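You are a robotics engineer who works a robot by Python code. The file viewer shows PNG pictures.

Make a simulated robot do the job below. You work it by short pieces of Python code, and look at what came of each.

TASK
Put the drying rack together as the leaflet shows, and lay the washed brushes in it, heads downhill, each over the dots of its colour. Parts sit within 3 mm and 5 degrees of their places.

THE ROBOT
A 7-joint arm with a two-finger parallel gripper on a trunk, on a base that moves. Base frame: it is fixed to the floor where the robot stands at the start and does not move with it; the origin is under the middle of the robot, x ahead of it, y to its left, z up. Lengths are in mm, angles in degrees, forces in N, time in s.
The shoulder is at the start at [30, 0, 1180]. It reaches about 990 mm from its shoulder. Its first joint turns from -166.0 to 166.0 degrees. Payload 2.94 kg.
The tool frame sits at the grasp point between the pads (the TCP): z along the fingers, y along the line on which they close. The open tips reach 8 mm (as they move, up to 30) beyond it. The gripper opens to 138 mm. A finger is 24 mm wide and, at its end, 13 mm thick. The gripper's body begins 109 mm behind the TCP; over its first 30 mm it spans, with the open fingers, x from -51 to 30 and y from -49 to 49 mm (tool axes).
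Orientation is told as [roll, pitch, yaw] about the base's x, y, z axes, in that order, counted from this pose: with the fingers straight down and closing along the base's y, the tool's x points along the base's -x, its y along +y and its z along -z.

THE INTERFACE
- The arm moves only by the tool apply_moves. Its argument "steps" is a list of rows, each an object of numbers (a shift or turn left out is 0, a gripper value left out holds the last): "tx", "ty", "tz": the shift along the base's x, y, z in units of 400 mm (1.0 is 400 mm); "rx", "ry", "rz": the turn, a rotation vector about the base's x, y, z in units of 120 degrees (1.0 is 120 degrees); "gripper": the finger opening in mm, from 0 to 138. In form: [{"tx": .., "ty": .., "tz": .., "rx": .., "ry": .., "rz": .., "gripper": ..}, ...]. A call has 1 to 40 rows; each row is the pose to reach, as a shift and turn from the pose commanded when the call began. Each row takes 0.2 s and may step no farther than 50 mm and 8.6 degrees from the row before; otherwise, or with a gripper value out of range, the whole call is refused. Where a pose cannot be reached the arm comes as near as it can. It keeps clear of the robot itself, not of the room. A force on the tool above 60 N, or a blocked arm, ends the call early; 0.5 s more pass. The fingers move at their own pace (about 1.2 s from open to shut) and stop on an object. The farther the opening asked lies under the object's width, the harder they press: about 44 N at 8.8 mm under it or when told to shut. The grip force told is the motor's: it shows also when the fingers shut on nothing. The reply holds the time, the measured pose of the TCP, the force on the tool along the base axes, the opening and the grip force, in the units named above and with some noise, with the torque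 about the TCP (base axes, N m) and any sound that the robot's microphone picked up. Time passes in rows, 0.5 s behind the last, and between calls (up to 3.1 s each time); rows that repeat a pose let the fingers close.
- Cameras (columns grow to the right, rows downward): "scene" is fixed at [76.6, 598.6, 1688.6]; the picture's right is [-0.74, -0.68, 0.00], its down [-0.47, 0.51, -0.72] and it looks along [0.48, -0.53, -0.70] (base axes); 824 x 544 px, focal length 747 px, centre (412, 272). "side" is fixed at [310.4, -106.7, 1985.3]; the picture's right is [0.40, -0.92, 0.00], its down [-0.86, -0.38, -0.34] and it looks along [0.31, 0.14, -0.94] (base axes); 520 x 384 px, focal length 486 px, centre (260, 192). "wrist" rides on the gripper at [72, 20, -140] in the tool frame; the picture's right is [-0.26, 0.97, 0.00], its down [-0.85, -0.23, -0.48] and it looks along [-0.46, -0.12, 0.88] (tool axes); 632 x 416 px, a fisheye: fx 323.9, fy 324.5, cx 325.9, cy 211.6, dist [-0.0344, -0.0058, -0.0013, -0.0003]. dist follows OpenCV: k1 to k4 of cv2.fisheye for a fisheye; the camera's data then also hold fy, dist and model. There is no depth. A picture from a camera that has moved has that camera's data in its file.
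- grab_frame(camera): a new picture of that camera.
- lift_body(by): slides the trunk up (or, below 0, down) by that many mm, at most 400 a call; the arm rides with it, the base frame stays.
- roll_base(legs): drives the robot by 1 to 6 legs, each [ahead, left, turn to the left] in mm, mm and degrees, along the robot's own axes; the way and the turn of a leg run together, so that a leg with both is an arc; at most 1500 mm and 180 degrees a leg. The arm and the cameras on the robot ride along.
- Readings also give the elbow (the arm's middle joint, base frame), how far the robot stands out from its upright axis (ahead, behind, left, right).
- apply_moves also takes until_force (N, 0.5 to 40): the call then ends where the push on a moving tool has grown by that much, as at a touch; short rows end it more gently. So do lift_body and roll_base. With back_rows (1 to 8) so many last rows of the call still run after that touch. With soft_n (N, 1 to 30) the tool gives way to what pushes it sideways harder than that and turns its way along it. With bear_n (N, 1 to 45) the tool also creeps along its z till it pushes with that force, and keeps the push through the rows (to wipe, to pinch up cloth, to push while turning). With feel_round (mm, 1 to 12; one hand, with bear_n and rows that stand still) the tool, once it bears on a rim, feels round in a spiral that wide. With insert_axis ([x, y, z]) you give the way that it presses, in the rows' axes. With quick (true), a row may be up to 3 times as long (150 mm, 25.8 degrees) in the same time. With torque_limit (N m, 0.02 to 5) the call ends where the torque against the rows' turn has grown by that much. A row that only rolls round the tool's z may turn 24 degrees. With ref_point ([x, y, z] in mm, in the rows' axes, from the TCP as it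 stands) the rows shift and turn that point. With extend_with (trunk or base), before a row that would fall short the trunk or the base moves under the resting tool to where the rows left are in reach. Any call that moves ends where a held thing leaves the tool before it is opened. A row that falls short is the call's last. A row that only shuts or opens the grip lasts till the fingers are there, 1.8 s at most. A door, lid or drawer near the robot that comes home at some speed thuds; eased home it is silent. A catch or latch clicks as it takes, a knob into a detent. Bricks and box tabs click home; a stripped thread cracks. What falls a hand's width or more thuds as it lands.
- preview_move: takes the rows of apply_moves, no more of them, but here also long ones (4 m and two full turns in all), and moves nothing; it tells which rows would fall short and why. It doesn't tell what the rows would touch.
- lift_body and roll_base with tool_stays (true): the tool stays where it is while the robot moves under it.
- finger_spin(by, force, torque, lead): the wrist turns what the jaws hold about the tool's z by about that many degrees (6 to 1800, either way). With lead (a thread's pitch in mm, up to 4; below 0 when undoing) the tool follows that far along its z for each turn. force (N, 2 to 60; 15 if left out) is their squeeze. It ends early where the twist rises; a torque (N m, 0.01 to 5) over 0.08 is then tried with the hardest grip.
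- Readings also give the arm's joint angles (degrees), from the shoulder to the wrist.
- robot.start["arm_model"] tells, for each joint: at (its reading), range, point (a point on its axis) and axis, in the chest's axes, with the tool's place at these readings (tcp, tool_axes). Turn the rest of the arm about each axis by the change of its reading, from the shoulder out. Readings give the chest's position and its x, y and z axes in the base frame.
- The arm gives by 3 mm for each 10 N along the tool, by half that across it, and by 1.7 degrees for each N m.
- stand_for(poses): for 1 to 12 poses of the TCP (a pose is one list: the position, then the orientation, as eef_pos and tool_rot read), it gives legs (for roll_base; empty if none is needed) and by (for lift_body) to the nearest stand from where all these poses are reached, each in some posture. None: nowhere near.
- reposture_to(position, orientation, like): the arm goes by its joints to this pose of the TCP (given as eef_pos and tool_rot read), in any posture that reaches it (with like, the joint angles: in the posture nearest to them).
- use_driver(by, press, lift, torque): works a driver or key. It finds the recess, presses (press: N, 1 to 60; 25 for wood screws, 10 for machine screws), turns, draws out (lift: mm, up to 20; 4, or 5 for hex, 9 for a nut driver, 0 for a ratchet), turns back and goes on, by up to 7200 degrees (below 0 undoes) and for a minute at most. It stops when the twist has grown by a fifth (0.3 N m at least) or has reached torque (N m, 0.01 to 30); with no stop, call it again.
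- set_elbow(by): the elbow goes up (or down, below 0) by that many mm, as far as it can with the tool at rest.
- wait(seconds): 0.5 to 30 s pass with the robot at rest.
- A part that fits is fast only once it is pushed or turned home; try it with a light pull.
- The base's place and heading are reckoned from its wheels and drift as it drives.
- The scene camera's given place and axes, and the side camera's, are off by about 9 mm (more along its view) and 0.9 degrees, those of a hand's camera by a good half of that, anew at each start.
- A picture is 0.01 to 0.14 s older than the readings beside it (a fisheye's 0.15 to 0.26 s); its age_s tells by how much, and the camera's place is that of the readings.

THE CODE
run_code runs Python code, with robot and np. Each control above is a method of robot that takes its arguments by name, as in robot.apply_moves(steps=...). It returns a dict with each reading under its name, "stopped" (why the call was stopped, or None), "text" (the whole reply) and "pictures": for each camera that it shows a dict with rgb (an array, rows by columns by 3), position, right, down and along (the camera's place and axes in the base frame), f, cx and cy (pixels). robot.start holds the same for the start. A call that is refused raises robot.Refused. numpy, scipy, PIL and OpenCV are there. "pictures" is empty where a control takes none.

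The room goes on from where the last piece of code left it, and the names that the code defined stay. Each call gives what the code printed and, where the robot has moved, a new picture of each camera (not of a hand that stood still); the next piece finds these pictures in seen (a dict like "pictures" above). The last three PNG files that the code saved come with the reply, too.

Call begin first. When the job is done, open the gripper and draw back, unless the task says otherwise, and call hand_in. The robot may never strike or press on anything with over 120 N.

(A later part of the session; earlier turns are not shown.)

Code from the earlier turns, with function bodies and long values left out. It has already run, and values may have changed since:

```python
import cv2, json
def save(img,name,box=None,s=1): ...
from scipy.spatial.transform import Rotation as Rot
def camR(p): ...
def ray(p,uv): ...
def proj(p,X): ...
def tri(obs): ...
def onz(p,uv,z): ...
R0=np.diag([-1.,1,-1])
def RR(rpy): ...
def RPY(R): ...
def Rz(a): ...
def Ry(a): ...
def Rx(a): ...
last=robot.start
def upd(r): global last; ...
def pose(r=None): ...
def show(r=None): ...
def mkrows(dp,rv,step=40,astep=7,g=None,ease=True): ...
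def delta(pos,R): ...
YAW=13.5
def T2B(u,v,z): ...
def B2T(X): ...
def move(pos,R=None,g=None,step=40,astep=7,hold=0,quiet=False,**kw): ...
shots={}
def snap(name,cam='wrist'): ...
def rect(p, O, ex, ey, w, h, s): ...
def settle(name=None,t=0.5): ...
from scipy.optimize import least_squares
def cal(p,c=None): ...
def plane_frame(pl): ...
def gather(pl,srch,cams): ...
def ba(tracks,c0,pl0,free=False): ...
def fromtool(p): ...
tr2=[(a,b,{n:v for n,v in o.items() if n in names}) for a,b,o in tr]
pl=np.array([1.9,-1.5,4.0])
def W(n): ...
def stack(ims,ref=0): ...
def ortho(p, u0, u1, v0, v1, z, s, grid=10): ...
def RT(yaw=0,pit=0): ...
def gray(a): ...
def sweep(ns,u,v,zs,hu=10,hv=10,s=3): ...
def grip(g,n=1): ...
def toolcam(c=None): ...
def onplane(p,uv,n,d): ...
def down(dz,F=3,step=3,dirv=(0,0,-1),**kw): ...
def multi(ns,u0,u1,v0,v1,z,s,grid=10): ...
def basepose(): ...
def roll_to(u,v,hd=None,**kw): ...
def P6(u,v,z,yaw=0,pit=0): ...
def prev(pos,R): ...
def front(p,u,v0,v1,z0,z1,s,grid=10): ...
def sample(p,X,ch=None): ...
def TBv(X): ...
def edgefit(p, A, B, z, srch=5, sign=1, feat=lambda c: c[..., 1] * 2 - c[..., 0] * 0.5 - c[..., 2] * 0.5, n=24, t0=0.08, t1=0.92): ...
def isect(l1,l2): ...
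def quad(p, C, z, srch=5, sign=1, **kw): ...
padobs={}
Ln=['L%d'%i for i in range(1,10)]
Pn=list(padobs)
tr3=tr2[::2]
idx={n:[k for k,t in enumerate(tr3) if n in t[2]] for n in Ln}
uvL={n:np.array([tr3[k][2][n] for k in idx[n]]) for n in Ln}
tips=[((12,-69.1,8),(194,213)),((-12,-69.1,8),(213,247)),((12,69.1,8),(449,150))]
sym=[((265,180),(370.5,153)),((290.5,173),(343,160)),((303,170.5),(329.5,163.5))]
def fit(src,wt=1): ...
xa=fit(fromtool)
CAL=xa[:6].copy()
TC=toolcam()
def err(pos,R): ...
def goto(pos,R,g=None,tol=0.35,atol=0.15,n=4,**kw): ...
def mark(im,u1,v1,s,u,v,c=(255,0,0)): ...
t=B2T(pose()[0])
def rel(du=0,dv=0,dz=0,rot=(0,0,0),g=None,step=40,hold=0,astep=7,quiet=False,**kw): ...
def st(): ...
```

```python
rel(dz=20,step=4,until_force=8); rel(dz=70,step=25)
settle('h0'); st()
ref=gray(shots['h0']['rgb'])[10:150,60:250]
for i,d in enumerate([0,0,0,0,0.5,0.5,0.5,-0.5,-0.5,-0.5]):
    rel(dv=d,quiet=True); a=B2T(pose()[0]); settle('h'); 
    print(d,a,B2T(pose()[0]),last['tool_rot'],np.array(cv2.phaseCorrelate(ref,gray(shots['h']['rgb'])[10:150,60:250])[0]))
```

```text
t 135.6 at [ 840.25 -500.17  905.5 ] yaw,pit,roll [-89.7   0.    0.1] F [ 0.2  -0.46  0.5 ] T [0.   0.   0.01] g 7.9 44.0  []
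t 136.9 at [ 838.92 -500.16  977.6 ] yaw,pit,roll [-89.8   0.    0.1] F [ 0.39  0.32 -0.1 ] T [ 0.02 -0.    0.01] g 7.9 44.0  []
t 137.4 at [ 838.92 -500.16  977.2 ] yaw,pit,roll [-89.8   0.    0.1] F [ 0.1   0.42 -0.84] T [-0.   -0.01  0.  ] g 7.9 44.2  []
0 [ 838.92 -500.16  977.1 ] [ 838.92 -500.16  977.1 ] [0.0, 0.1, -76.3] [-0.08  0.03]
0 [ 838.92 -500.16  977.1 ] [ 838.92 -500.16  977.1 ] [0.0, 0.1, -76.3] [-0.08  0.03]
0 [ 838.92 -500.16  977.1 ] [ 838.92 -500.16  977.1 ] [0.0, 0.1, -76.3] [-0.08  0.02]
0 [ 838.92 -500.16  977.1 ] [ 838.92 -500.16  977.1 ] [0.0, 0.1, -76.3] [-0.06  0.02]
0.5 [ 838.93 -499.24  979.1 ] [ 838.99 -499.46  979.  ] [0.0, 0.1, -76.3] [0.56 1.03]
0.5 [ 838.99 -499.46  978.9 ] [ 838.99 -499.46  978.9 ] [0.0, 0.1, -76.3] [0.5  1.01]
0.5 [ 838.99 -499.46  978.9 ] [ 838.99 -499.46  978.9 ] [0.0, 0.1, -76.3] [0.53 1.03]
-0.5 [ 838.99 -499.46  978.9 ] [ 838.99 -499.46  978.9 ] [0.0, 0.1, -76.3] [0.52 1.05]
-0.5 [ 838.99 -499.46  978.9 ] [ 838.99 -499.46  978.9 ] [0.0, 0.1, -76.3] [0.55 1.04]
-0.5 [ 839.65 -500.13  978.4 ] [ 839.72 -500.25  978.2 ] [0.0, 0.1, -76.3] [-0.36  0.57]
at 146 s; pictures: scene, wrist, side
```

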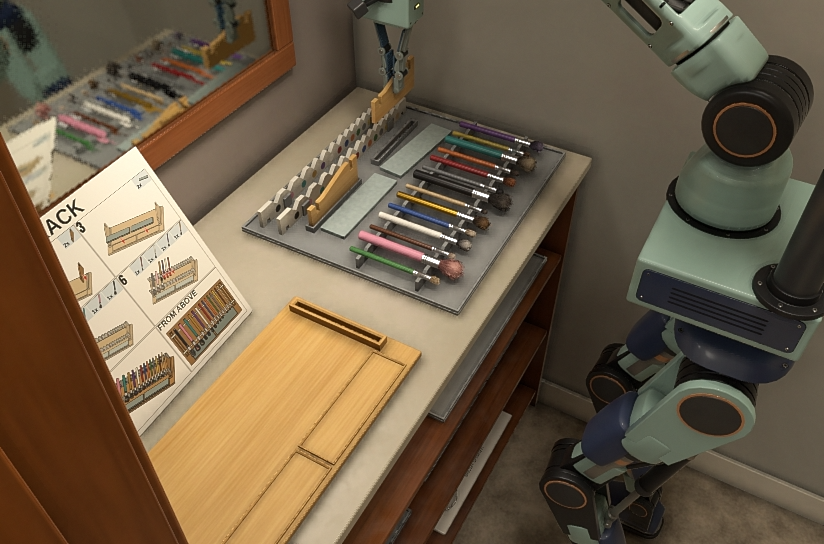

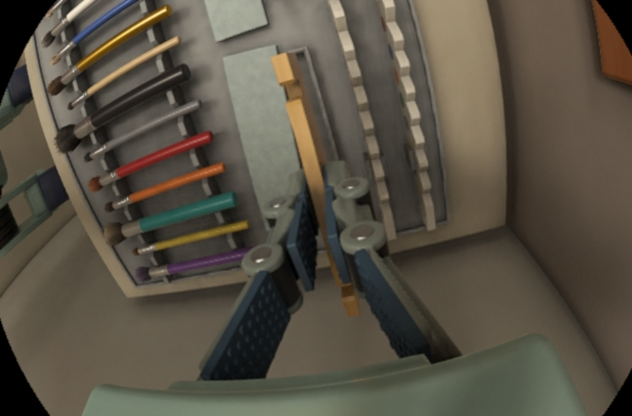

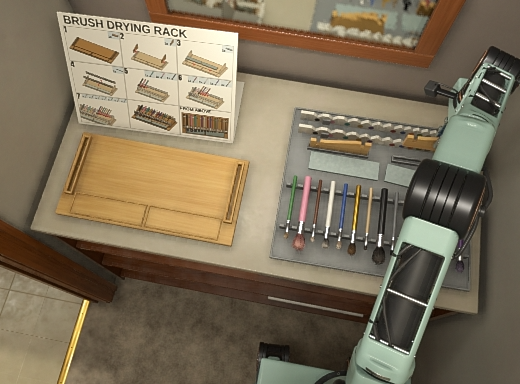

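```python
def toolview(p,x0,x1,y0,y1,z,s,grid=10):
    q=dict(TC); q['rgb']=p['rgb']
    im=rect(q,np.array([x1,y1,z]),np.array([-1.,0,0]),np.array([0,-1.,0]),x1-x0,y1-y0,s).copy()
    for y in range(int(np.ceil(y0/grid))*grid,int(y1)+1,grid):
        k=int(round((y1-y)*s)); cv2.line(im,(0,k),(8,k),(0,255,255),1); cv2.putText(im,str(y),(10,k+4),0,0.4,(0,255,255),1)
    for x in range(int(np.ceil(x0/grid))*grid,int(x1)+1,grid):
        k=int(round((x1-x)*s)); cv2.line(im,(k,0),(k,8),(0,255,255),1); cv2.putText(im,str(x),(k-8,20),0,0.4,(0,255,255),1)
    return im
save(np.vstack([toolview(shots['h'],-90,90,-20,20,z,7) for z in (12.7,-7.3)]),'a.png')
move(T2B(740,-250,990),RT(-45),quiet=True); move(T2B(674.5,-34.3,950),RT(-0.95),quiet=True); settle('h'); st()
save(multi(['h','B4'],580,770,-70,0,847,6),'b.png')
```

```text
t 150.6 at [676.3  -35.05 951.4 ] yaw,pit,roll [-0.8  0.  -0.2] F [-0.24  0.07 -0.75] T [0.04 0.04 0.01] g 7.9 43.6  []
at 151 s; pictures: scene, wrist, side, a.png, b.png
```

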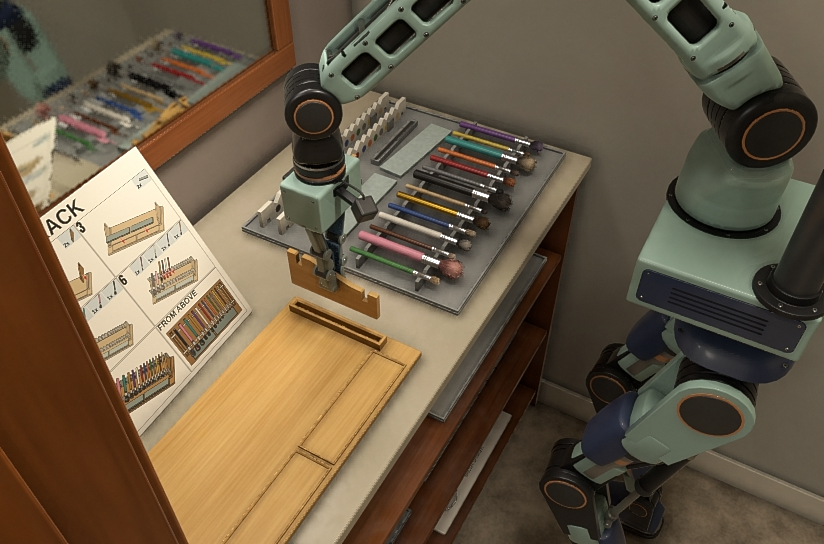

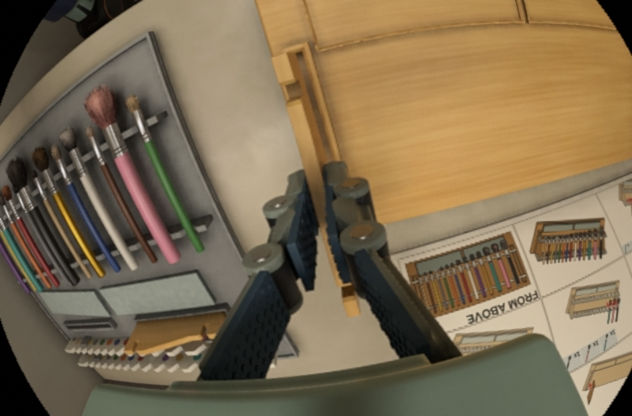

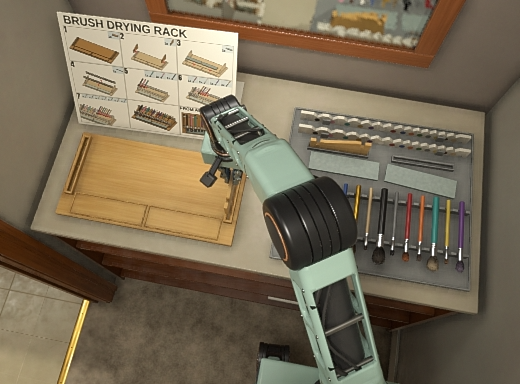

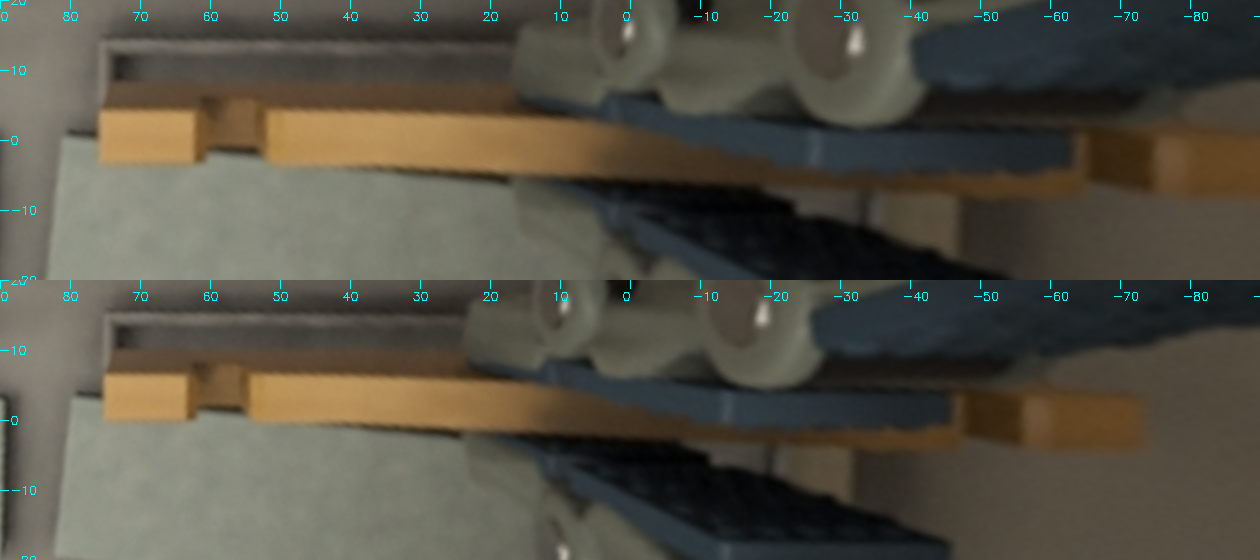

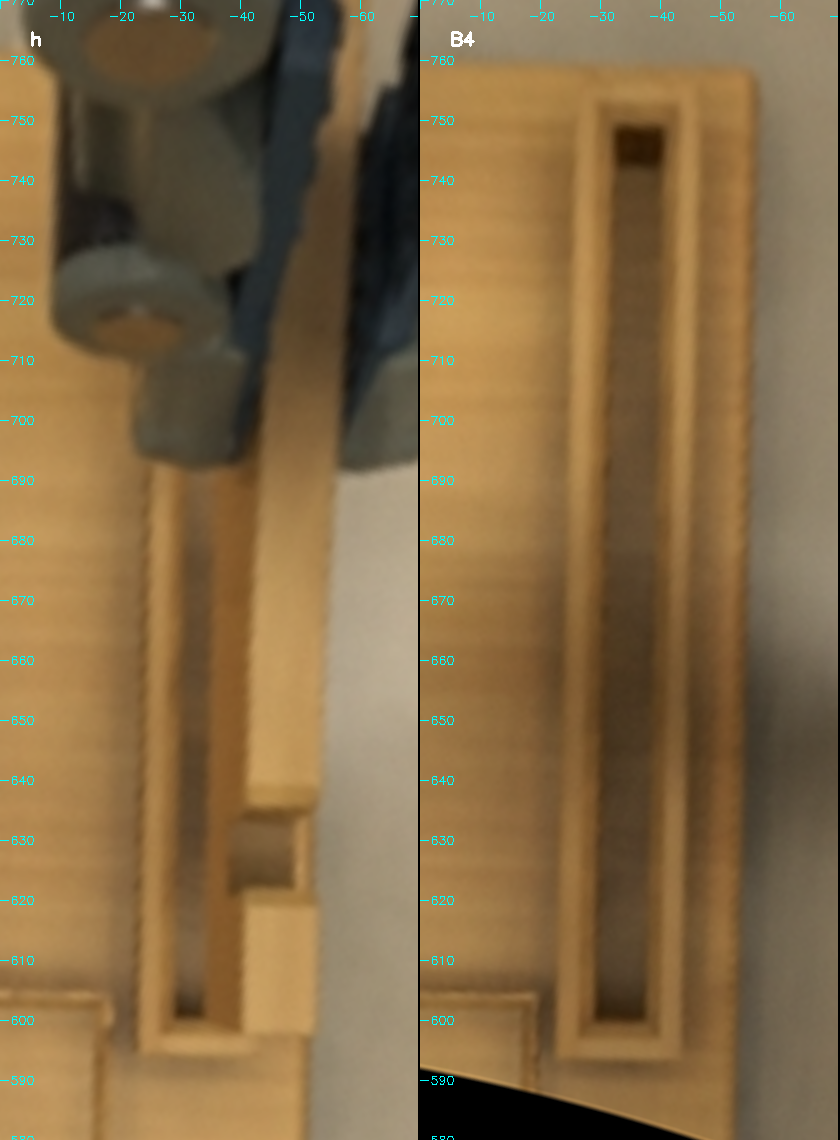

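```python
def goto(pos,R,g=None,tol=0.7,atol=0.3,n=5,ztol=1.5,gain=0.6,**kw):
    r=move(pos,R,g,quiet=True,hold=1,**kw)
    for i in range(n):
        if r['stopped']: break
        dp,rv=delta(pos,R)
        if np.abs(B2T(dp)[:2]).max()<tol and abs(dp[2])<ztol and np.linalg.norm(rv)<atol: break
        rows=mkrows(dp*gain,rv*gain); r=upd(robot.apply_moves(steps=rows*3))
    print('n',i,end=' '); st()
    return r
goto(T2B(676.4,-34.8,910),RT(-0.9),step=12); settle('h'); st()
save(multi(['h','B4'],580,700,-60,-10,847,9),'b.png')
```

```text
n 2 t 153.8 at [676.53 -35.41 911.  ] yaw,pit,roll [-1.   0.  -0.2] F [ 0.05  0.13 -0.72] T [ 0.01 -0.02  0.  ] g 7.9 43.4  []
t 154.3 at [676.6  -35.53 911.  ] yaw,pit,roll [-1.   0.  -0.2] F [-0.07  0.17 -0.46] T [-0.02 -0.03 -0.01] g 7.9 43.8  []
at 154 s; pictures: scene, wrist, side, b.png
```

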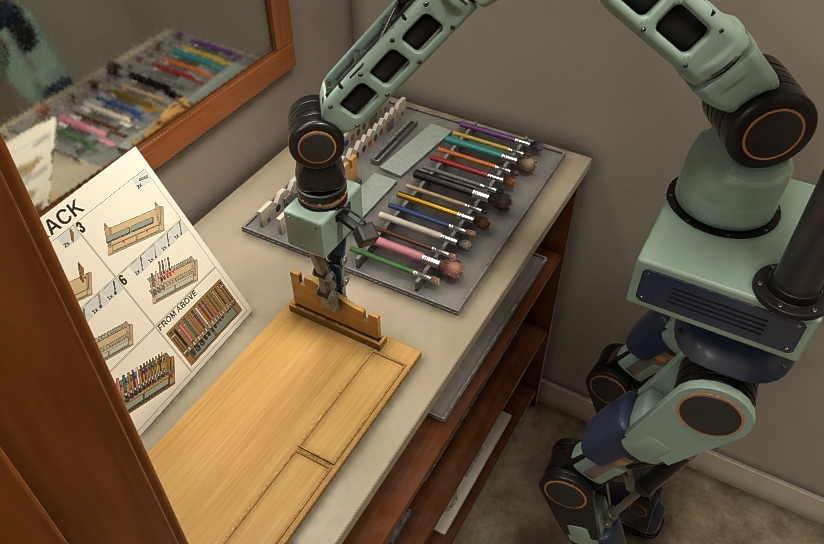

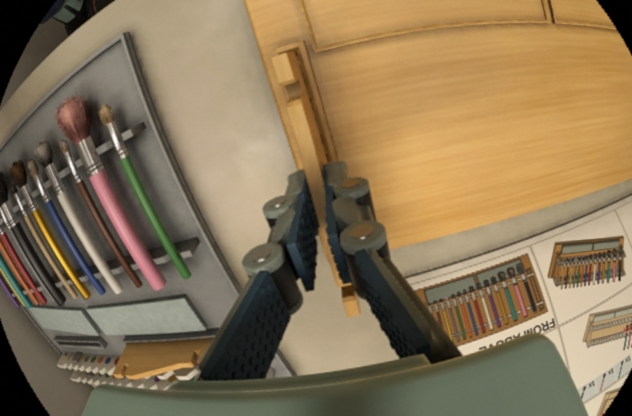

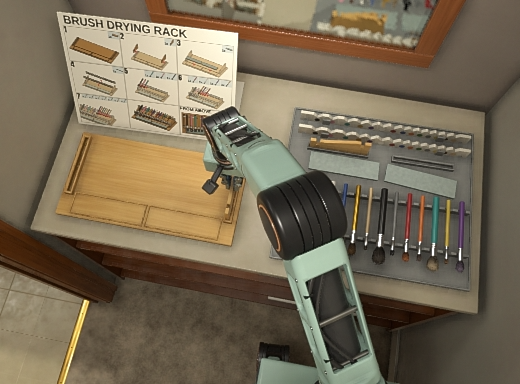

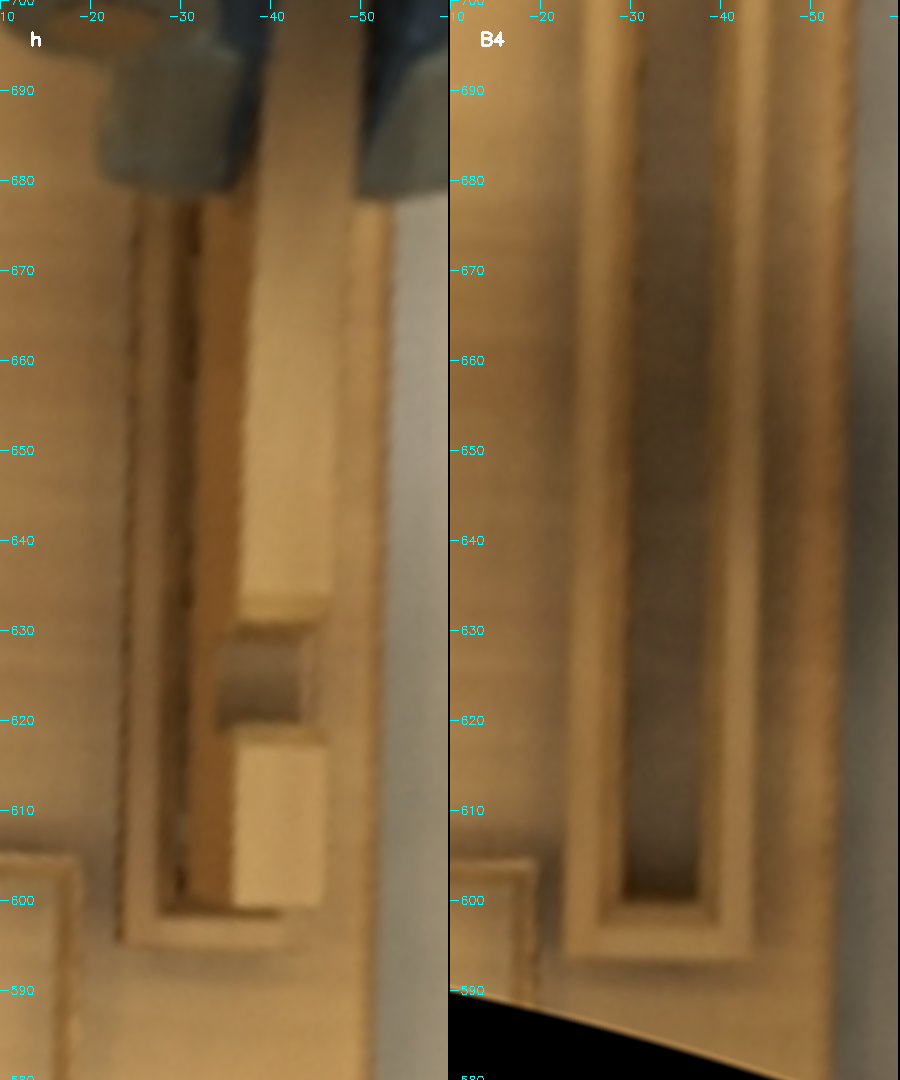

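```python
rel(dv=0.5,dz=-12,step=1.5,until_force=5); 
if not last['stopped']: rel(dz=-12,step=1.5,until_force=5)
settle('h'); st()
```

```text
t 156.8 at [676.35 -34.85 899.  ] yaw,pit,roll [-1.   -0.09 -0.3 ] F [ 0.22 -0.36 -0.3 ] T [ 0.    0.01 -0.07] g 7.9 43.6  []
t 158.8 at [675.52 -34.45 893.2 ] yaw,pit,roll [-1.    0.01 -0.3 ] F [ 1.97 -0.78  0.8 ] T [-0.11  0.05  0.03] g 7.9 43.6 stopped in row 7: the force on the tool changed by as much as was asked; the commanded pose now lies on the row's line, as far along as the tool got []
t 159.3 at [675.55 -34.35 893.2 ] yaw,pit,roll [-1.    0.01 -0.3 ] F [ 1.66 -1.82  0.3 ] T [-0.1   0.01  0.  ] g 7.9 44.1  []
at 159 s; pictures: scene, wrist, side
```

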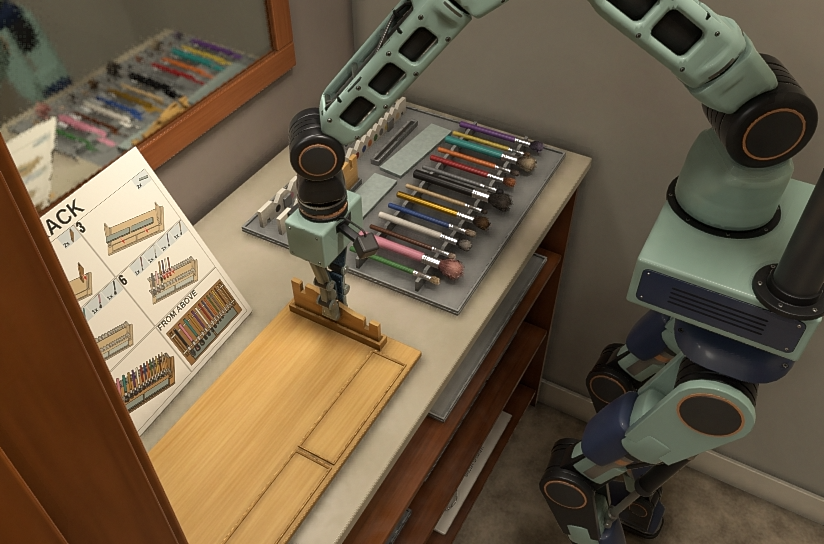

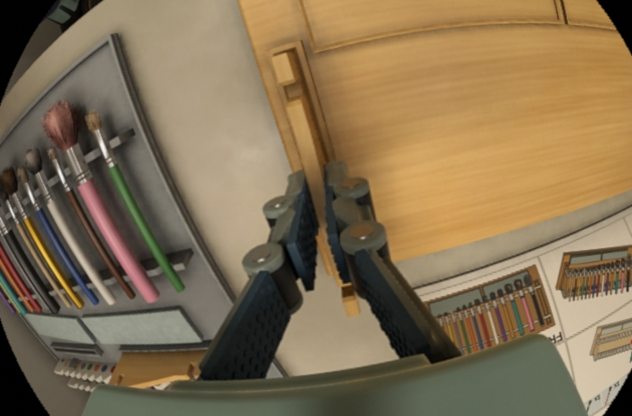

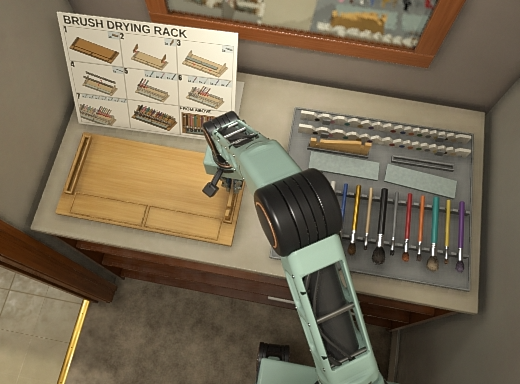

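```python
rel(dz=-6,step=0.7,until_force=10); settle(); st()
```

```text
t 161.8 at [675.52 -34.45 893.2 ] yaw,pit,roll [-1.   0.  -0.2] F [-0.04 -1.43  0.  ] T [-0.02  0.01 -0.02] g 7.9 43.6 stopped in row 10: the force on the tool changed by as much as was asked; the commanded pose now lies on the row's line, as far along as the tool got []
t 162.3 at [675.3 -34.5 893.5] yaw,pit,roll [-0.8 -0.2 -0.2] F [ 1.64 -1.09  0.21] T [-0.09 -0.07 -0.03] g 7.9 44.4  []
at 162 s; pictures: scene, wrist, side
```

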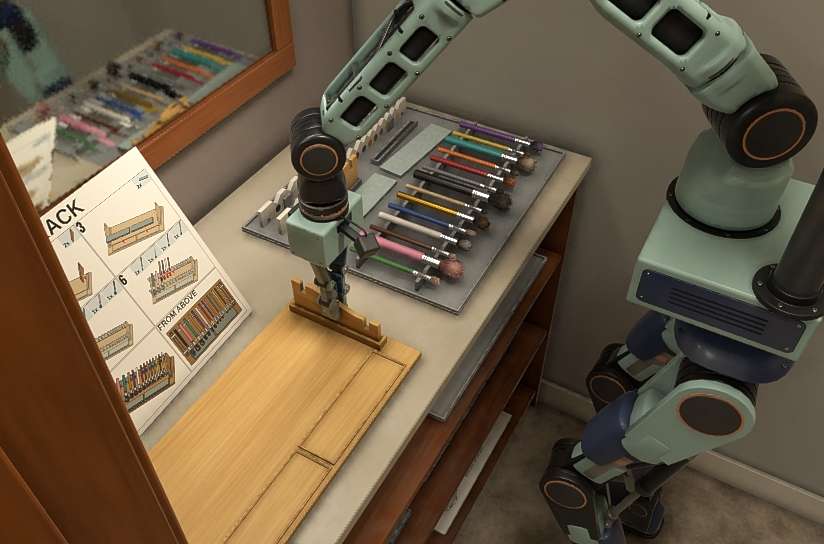

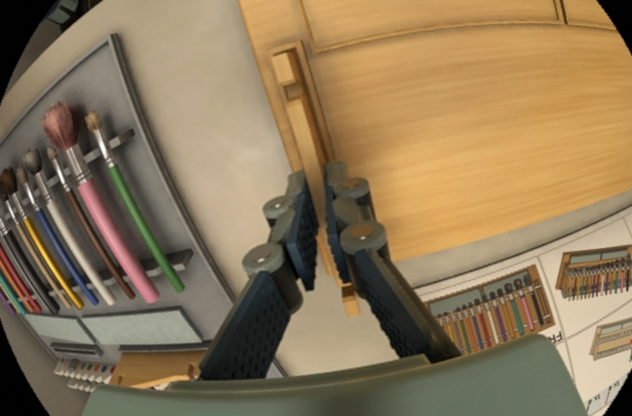

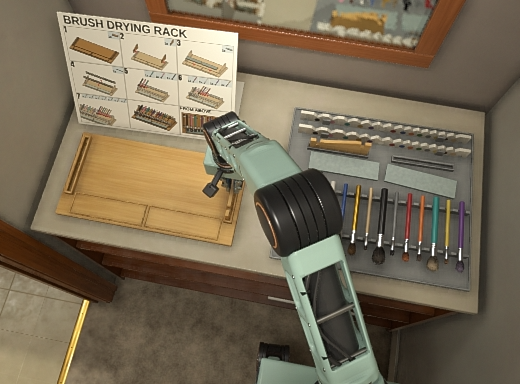

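```python
grip(26); rel(dz=55,step=15); settle('R0')
move(T2B(675,30,945),RT(-90),g=100,quiet=True); settle('R1')
def sideview(p,v,u0,u1,z0,z1,s,grid=10,yaw=-1.0,uc=675):
    o=T2B(0,0,0); e=T2B(np.cos(np.radians(yaw)),np.sin(np.radians(yaw)),0)-o
    im=rect(p,T2B(uc,v,z1)+e*(u0-uc),e,np.array([0,0,-1.]),u1-u0,z1-z0,s).copy()
    for z in range(int(np.ceil(z0/grid))*grid,int(z1)+1,grid):
        y=int(round((z1-z)*s)); cv2.line(im,(0,y),(8,y),(0,255,255),1); cv2.putText(im,str(z),(10,y+4),0,0.4,(0,255,255),1)
    for u in range(int(np.ceil(u0/grid))*grid,int(u1)+1,grid):
        x=int(round((u-u0)*s)); cv2.line(im,(x,0),(x,8),(0,255,255),1); cv2.putText(im,str(u),(x-12,20),0,0.4,(0,255,255),1)
    return im
save(sideview(W('R1'),-30.8,580,770,820,915,6),'a.png')
move(T2B(760,-130,975),RT(-90),g=26,quiet=True)
move(T2B(839.5,-279,960),RT(-90),quiet=True)
goto(T2B(839.5,-279,930),RT(-90),step=15); settle('h')
t=B2T(pose()[0])
save(np.vstack([mark(ortho(W('h'),820,860,-370,-190,z,7),860,-190,7,t[0],t[1]) for z in (874,894)]),'b.png')
```

```text
t 164.6 at [676.06 -34.37 948.4 ] yaw,pit,roll [-0.9 -0.   0.3] F [0.12 0.07 0.2 ] T [ 0.   -0.03  0.02] g 26.0 0.2  []
n 4 t 177.5 at [ 839.09 -279.71  928.8 ] yaw,pit,roll [-89.9   0.1  -0. ] F [-0.11  0.28  0.23] T [-0.04 -0.   -0.03] g 26.6 0.5  []
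at 178 s; pictures: scene, wrist, side, a.png, b.png
```

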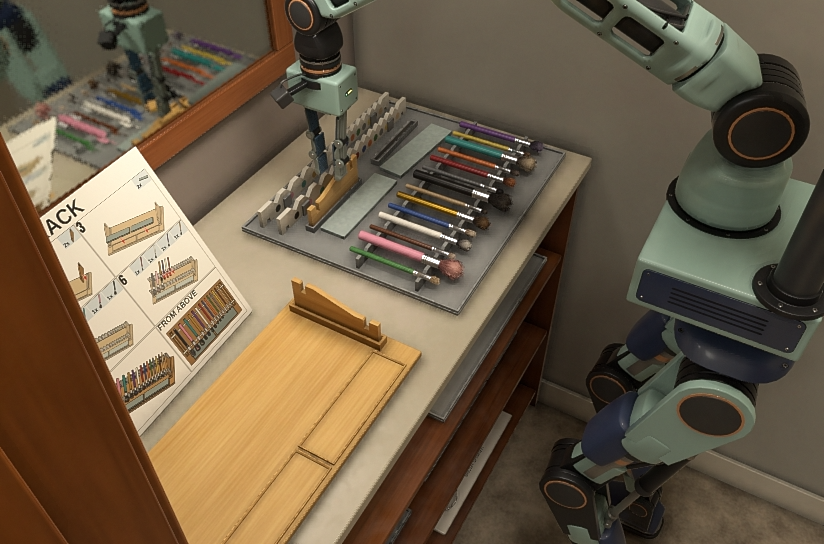

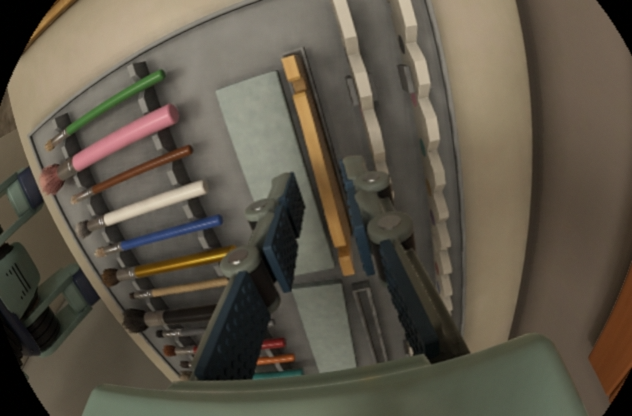

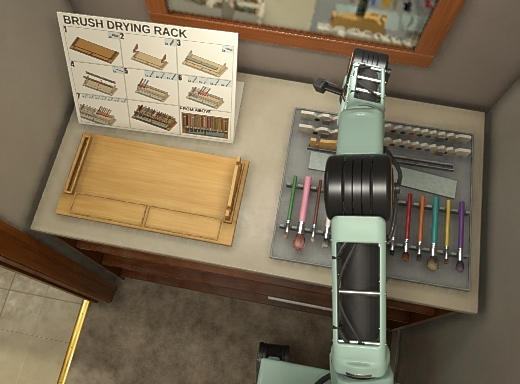

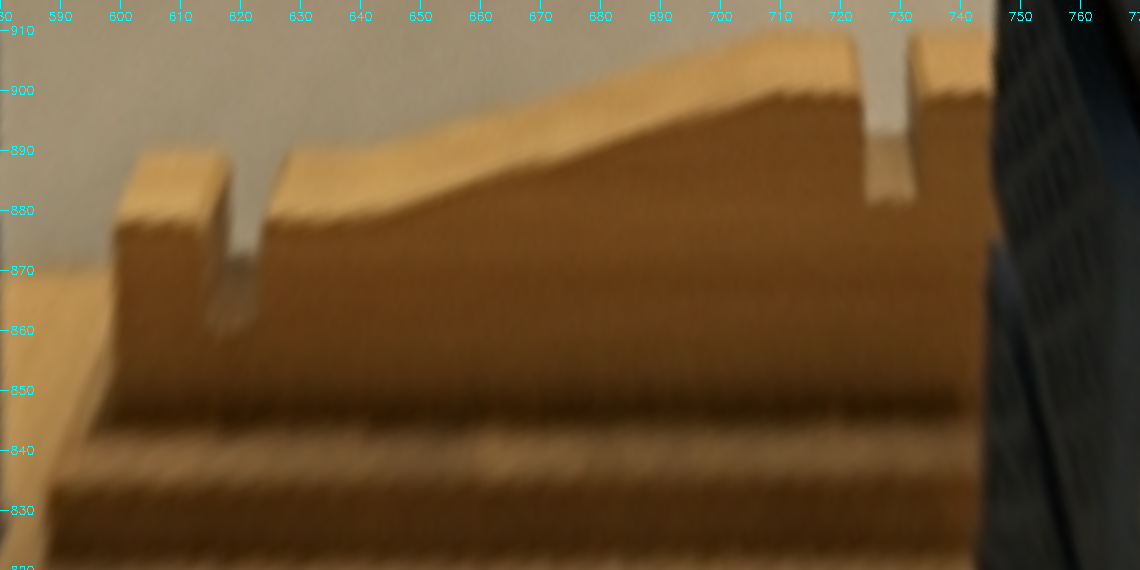

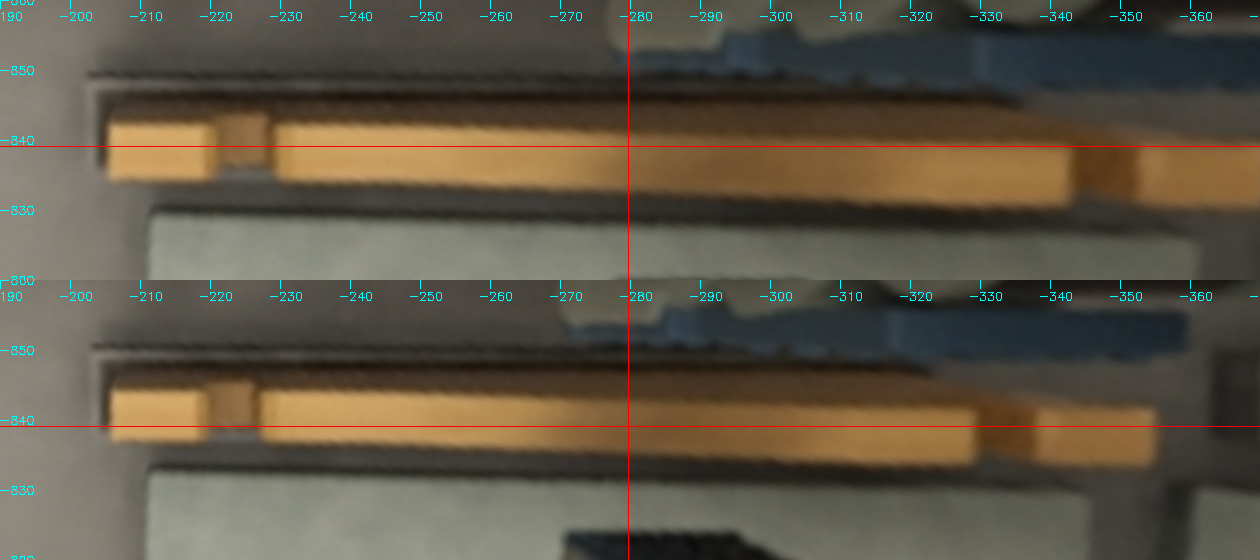

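```python
move(T2B(838.3,-280.3,888),RT(-90),step=10,until_force=5,quiet=True); st()
grip(12); grip(2); settle('g'); st(); zg=pose()[0][2]
rel(dz=20,step=4,until_force=8); rel(dz=80,step=25); settle('h')
save(np.vstack([toolview(shots['h'],-90,90,-20,20,z,7) for z in (zg-874,zg-894)]),'a.png')
move(T2B(680,-100,990),RT(-1),quiet=True); st()
roll_to(190,-20)
move(T2B(681,371.5,950),RT(-1),quiet=True); settle('h'); st()
save(multi(['h','B1'],580,770,335,405,847,6),'b.png')
```

```text
t 180.1 at [ 839.6  -279.73  889.5 ] yaw,pit,roll [-89.9   0.1  -0. ] F [ 0.44 -0.31 -0.1 ] T [ 0.02 -0.   -0.04] g 26.6 0.1  []
t 182.0 at [ 839.38 -279.78  889.3 ] yaw,pit,roll [-89.9   0.1  -0. ] F [-0.31 -0.33 -0.2 ] T [-0.01 -0.01 -0.02] g 8.3 43.4  []
t 183.8 at [ 837.61 -279.87  909.5 ] yaw,pit,roll [-89.9   0.1  -0. ] F [-0.73  0.38 -0.5 ] T [-0.03 -0.    0.01] g 8.3 44.1  []
t 185.2 at [ 840.27 -279.48  990.8 ] yaw,pit,roll [-89.9   0.1   0.1] F [ 0.32 -0.39  0.1 ] T [ 0.01 -0.    0.  ] g 8.3 44.1  []
t 189.2 at [ 679.66 -100.75  990.2 ] yaw,pit,roll [-1.  -0.   0.1] F [-0.28 -0.75 -0.8 ] T [0.03 0.   0.03] g 8.3 43.4  []
[188.6, 20.1, 13.2] [188.08 -24.48   0.  ] None [536.0, 283.0, 287.0, 283.0]
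t 194.5 at [680.39 370.92 950.3 ] yaw,pit,roll [-1.  -0.   0.1] F [ 0.1   0.24 -0.16] T [0.02 0.01 0.  ] g 8.3 43.7  []
at 195 s; pictures: scene, wrist, side, a.png, b.png
```

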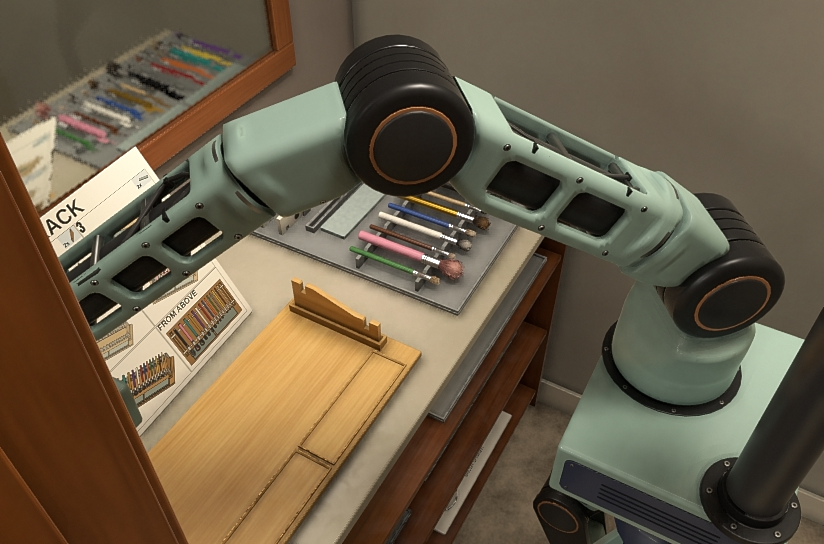

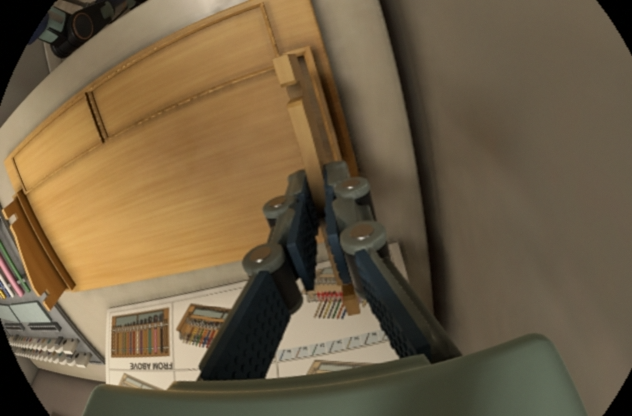

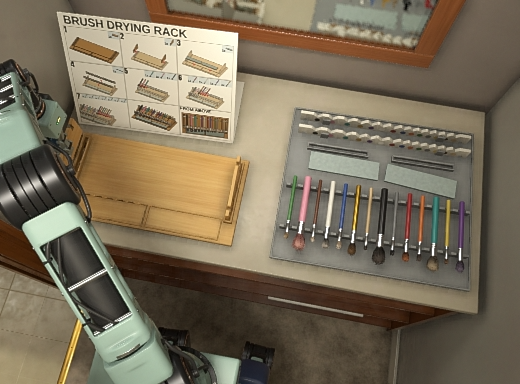

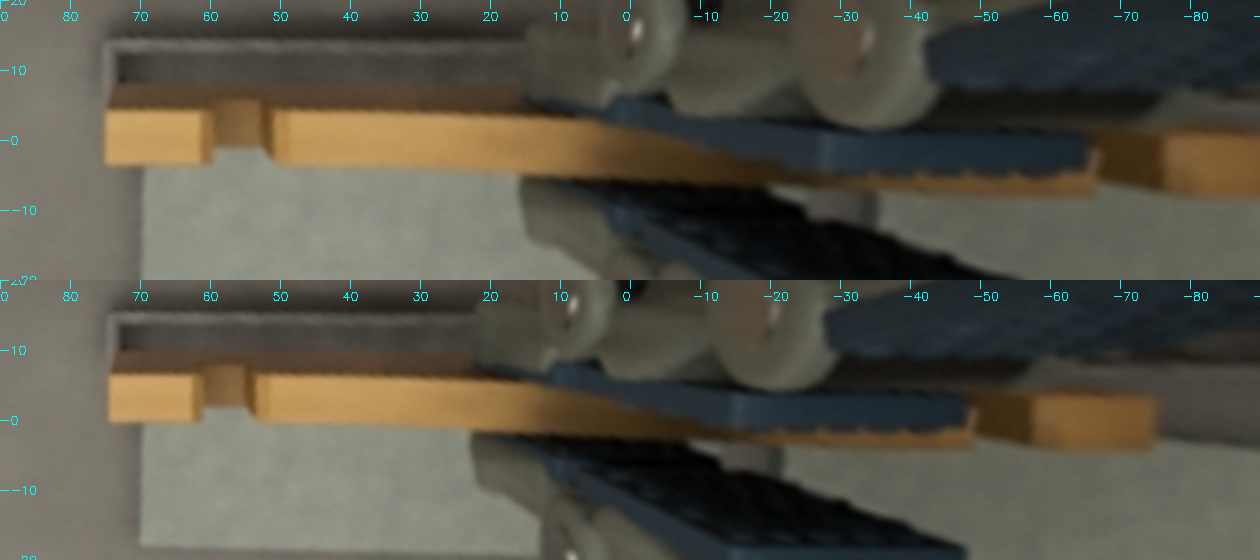

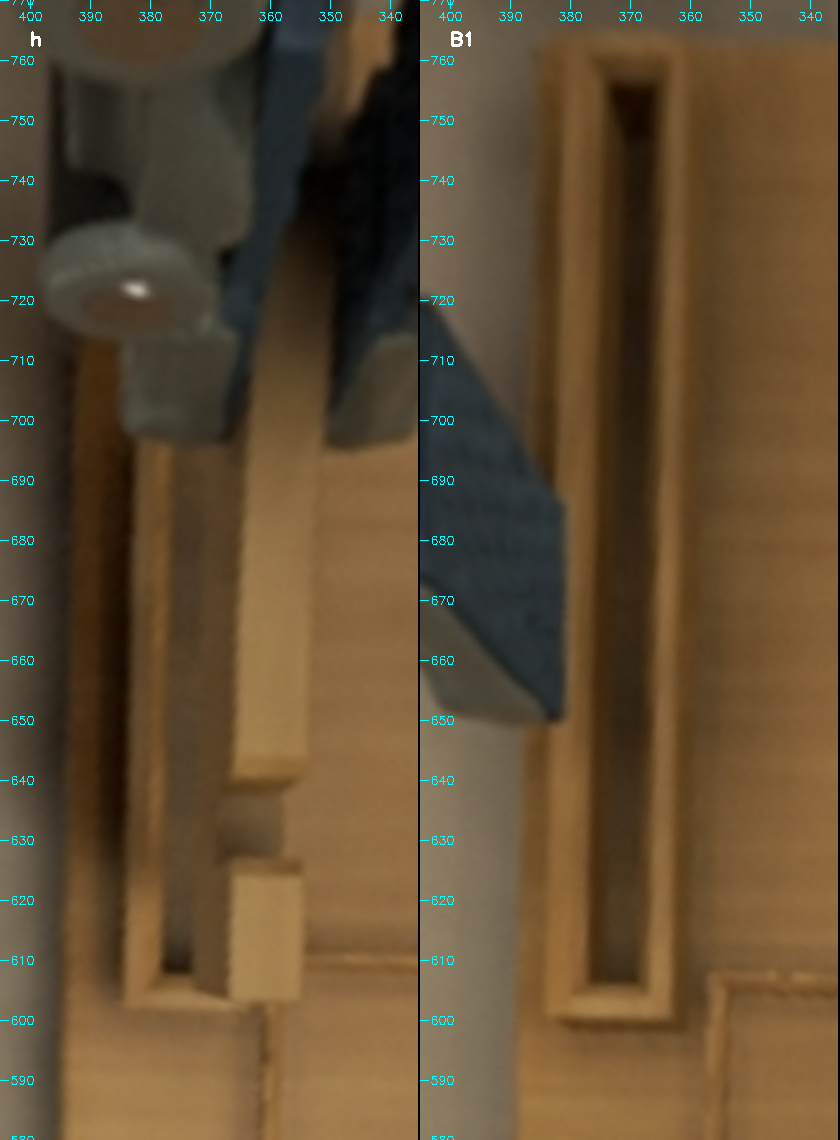

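```python
goto(T2B(682.3,372.6,913),RT(-0.9),step=12); settle('h'); st()
save(multi(['h','B1'],585,705,345,395,847,9),'b.png')
```

```text
n 0 t 196.0 at [682.94 372.98 912.8 ] yaw,pit,roll [-1.  -0.   0.1] F [-0.16 -0.68 -0.8 ] T [ 0.02  0.03 -0.01] g 8.3 43.5  []
t 196.5 at [682.79 373.22 912.7 ] yaw,pit,roll [-1.  -0.   0.1] F [-0.05 -0.24 -0.56] T [ 0.    0.02 -0.02] g 8.3 44.0  []
at 197 s; pictures: scene, wrist, side, b.png
```

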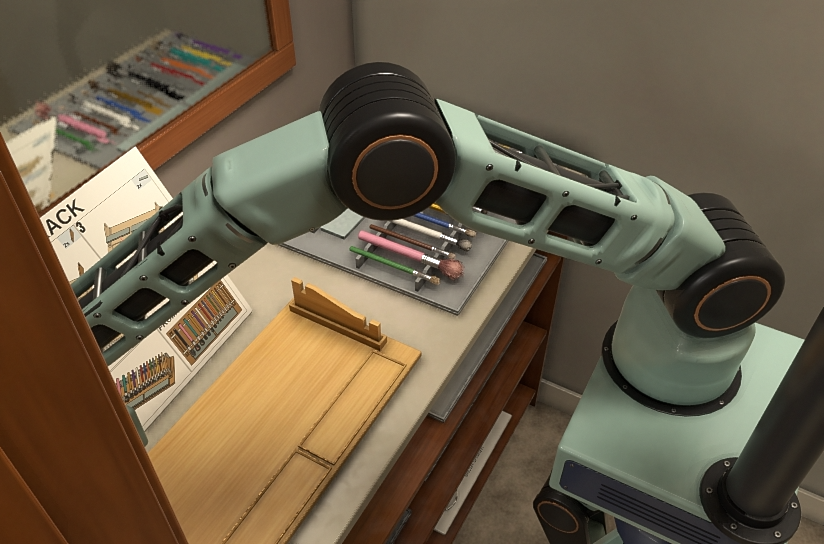

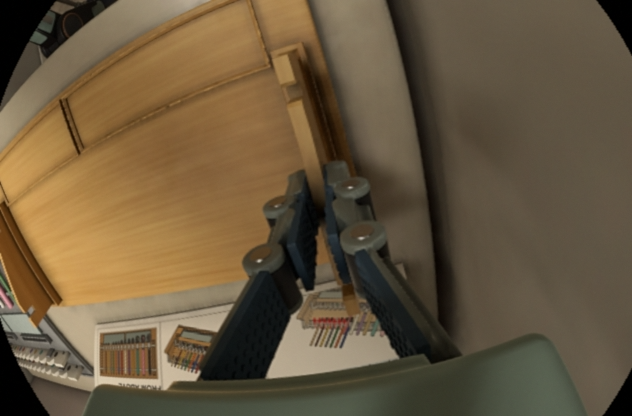

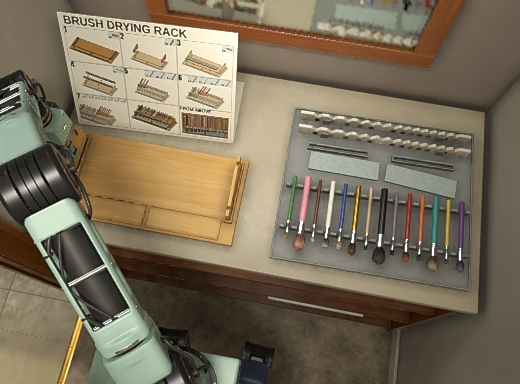

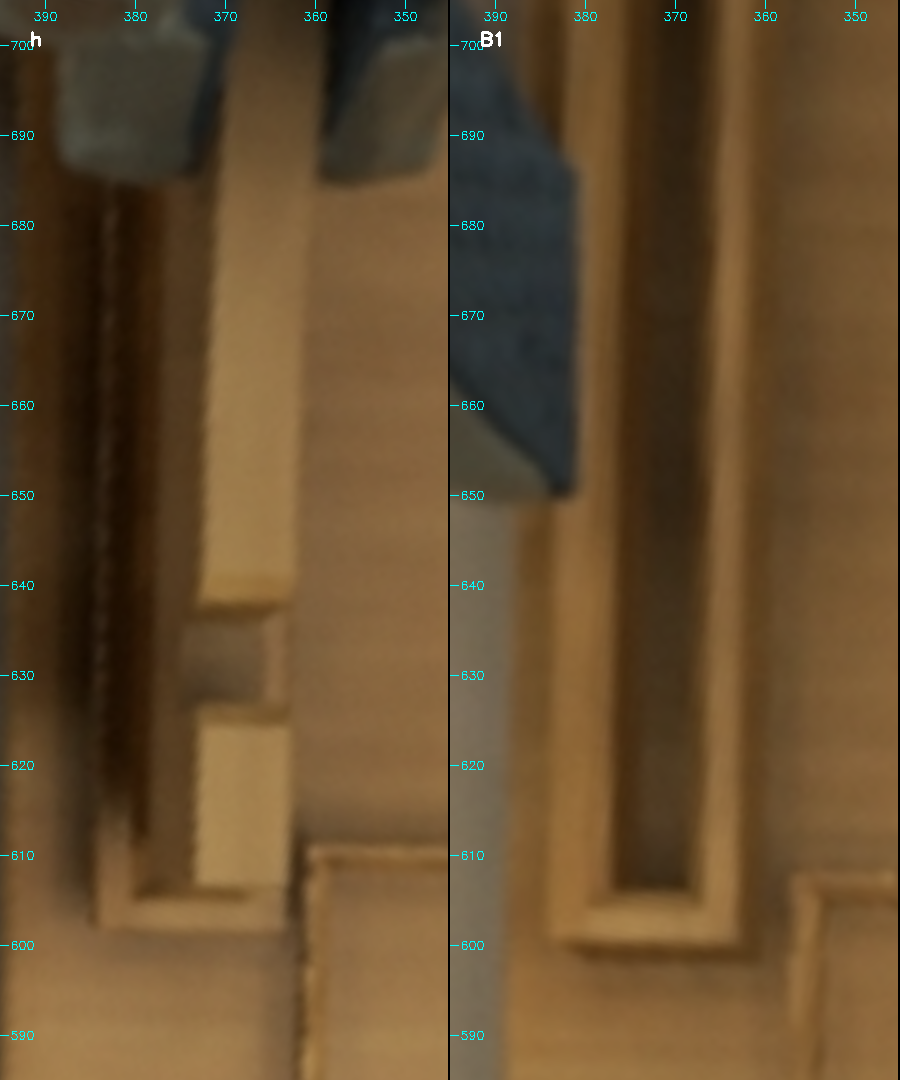

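```python
rel(du=-0.3,dv=-0.8,dz=-4,step=1.5,until_force=5); rel(dz=-8,step=1.5,until_force=5)
if not last['stopped']: rel(dz=-12,step=1.2,until_force=8)
settle('h'); st()
```

```text
t 197.9 at [683.07 371.81 907.6 ] yaw,pit,roll [-1.  -0.   0.1] F [ 0.83 -0.4  -1.  ] T [-0.   -0.01  0.01] g 8.3 43.7  []
t 199.8 at [682.84 373.   899.1 ] yaw,pit,roll [-1.  -0.   0.1] F [ 0.1  -0.44 -0.3 ] T [ 0.01 -0.   -0.01] g 8.3 43.9  []
t 202.5 at [683.77 372.57 894.5 ] yaw,pit,roll [-1.  -0.   0.1] F [-0.26 -0.25  0.5 ] T [-0.04 -0.01  0.01] g 8.3 43.4 stopped in row 11: the force on the tool changed by as much as was asked; the commanded pose now lies on the row's line, as far along as the tool got []
t 203.0 at [683.77 372.57 894.5 ] yaw,pit,roll [-1.  -0.   0.1] F [-0.36  0.17 -0.06] T [0.02 0.01 0.01] g 8.3 43.9  []
at 203 s; pictures: scene, wrist, side
```

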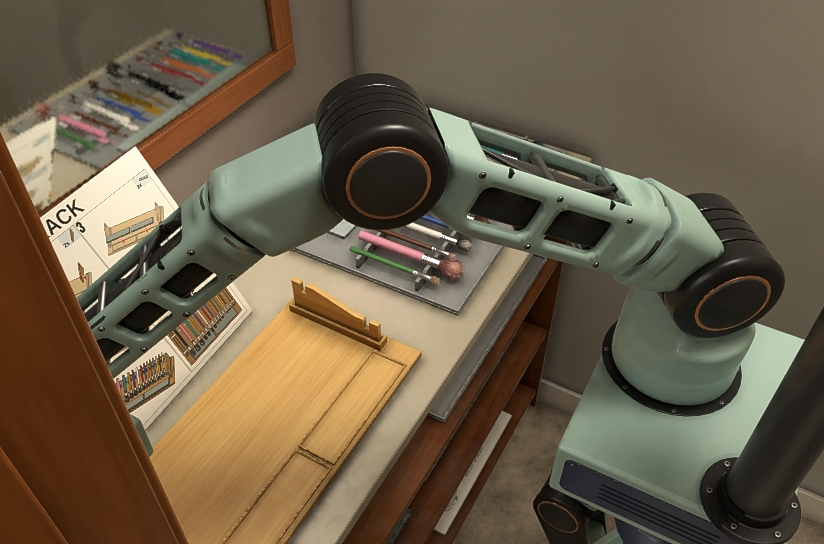

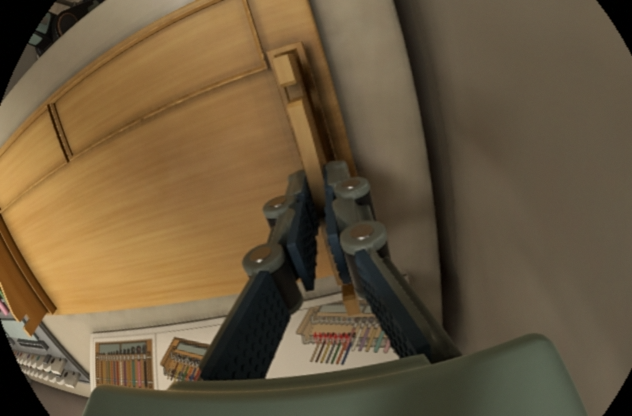

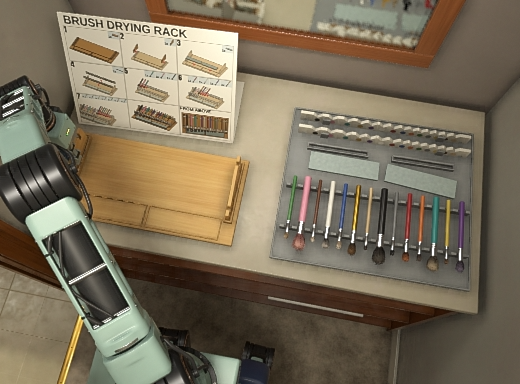

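```python
grip(22); rel(dz=55,step=15); settle('R2')
move(T2B(640,200,975),RT(0),g=80,quiet=True)
roll_to(196,-285)
for n,(p,yw,pit) in {'D0':((577,250,915),-90,0),'D1':((577,75,915),-90,0),'D2':((610,170,940),0,0)}.items():
    t=prev(T2B(*p),RT(yw,pit))['text']
    if t!='every row is in reach': print(n,t); continue
    move(T2B(*p),RT(yw,pit),step=35,astep=8,g=100); settle(n)
save(np.vstack([ortho(W('D0'),535,620,150,380,838,6),ortho(W('D1'),535,620,-35,195,838,6)]),'a.png')
save(ortho(W('D2'),535,780,-60,400,838,3,20),'b.png')
```

```text
t 205.1 at [682.85 372.18 948.2 ] yaw,pit,roll [-1.  -0.   0.2] F [-0.17  0.14  0.3 ] T [0.03 0.   0.  ] g 21.4 0.1  []
[259.7, -238.8, 13.2] [ 196.78 -292.83    0.  ] None [506.0, 283.0, 294.0, 283.0]
t 213.7 pos [503.5, 378.4, 914.9] rot [-0.4, -0.2, -76.5] F [0.6, -0.1, 0.1] T [0.02, 0.0, 0.01] grip 100.1 0.1 q [-65.2, 61.2, -16.5, 59.3, 16.5, 61.9, 138.8] stop None
t 216.3 pos [542.2, 205.7, 915.5] rot [0.2, 0.1, -76.4] F [-0.6, 0.1, 0.1] T [0.0, -0.03, 0.0] grip 100.1 0.3 q [-59.2, 41.3, -16.6, 100.0, 16.6, 41.0, 123.4] stop None
t 220.0 pos [554.6, 308.2, 938.8] rot [0.0, -0.2, 13.4] F [0.3, 0.6, 0.0] T [-0.01, 0.01, 0.01] grip 100.1 0.1 q [-48.2, 50.2, 4.1, 75.1, -3.9, 54.6, 52.8] stop None
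at 221 s; pictures: scene, wrist, side, a.png, b.png
```

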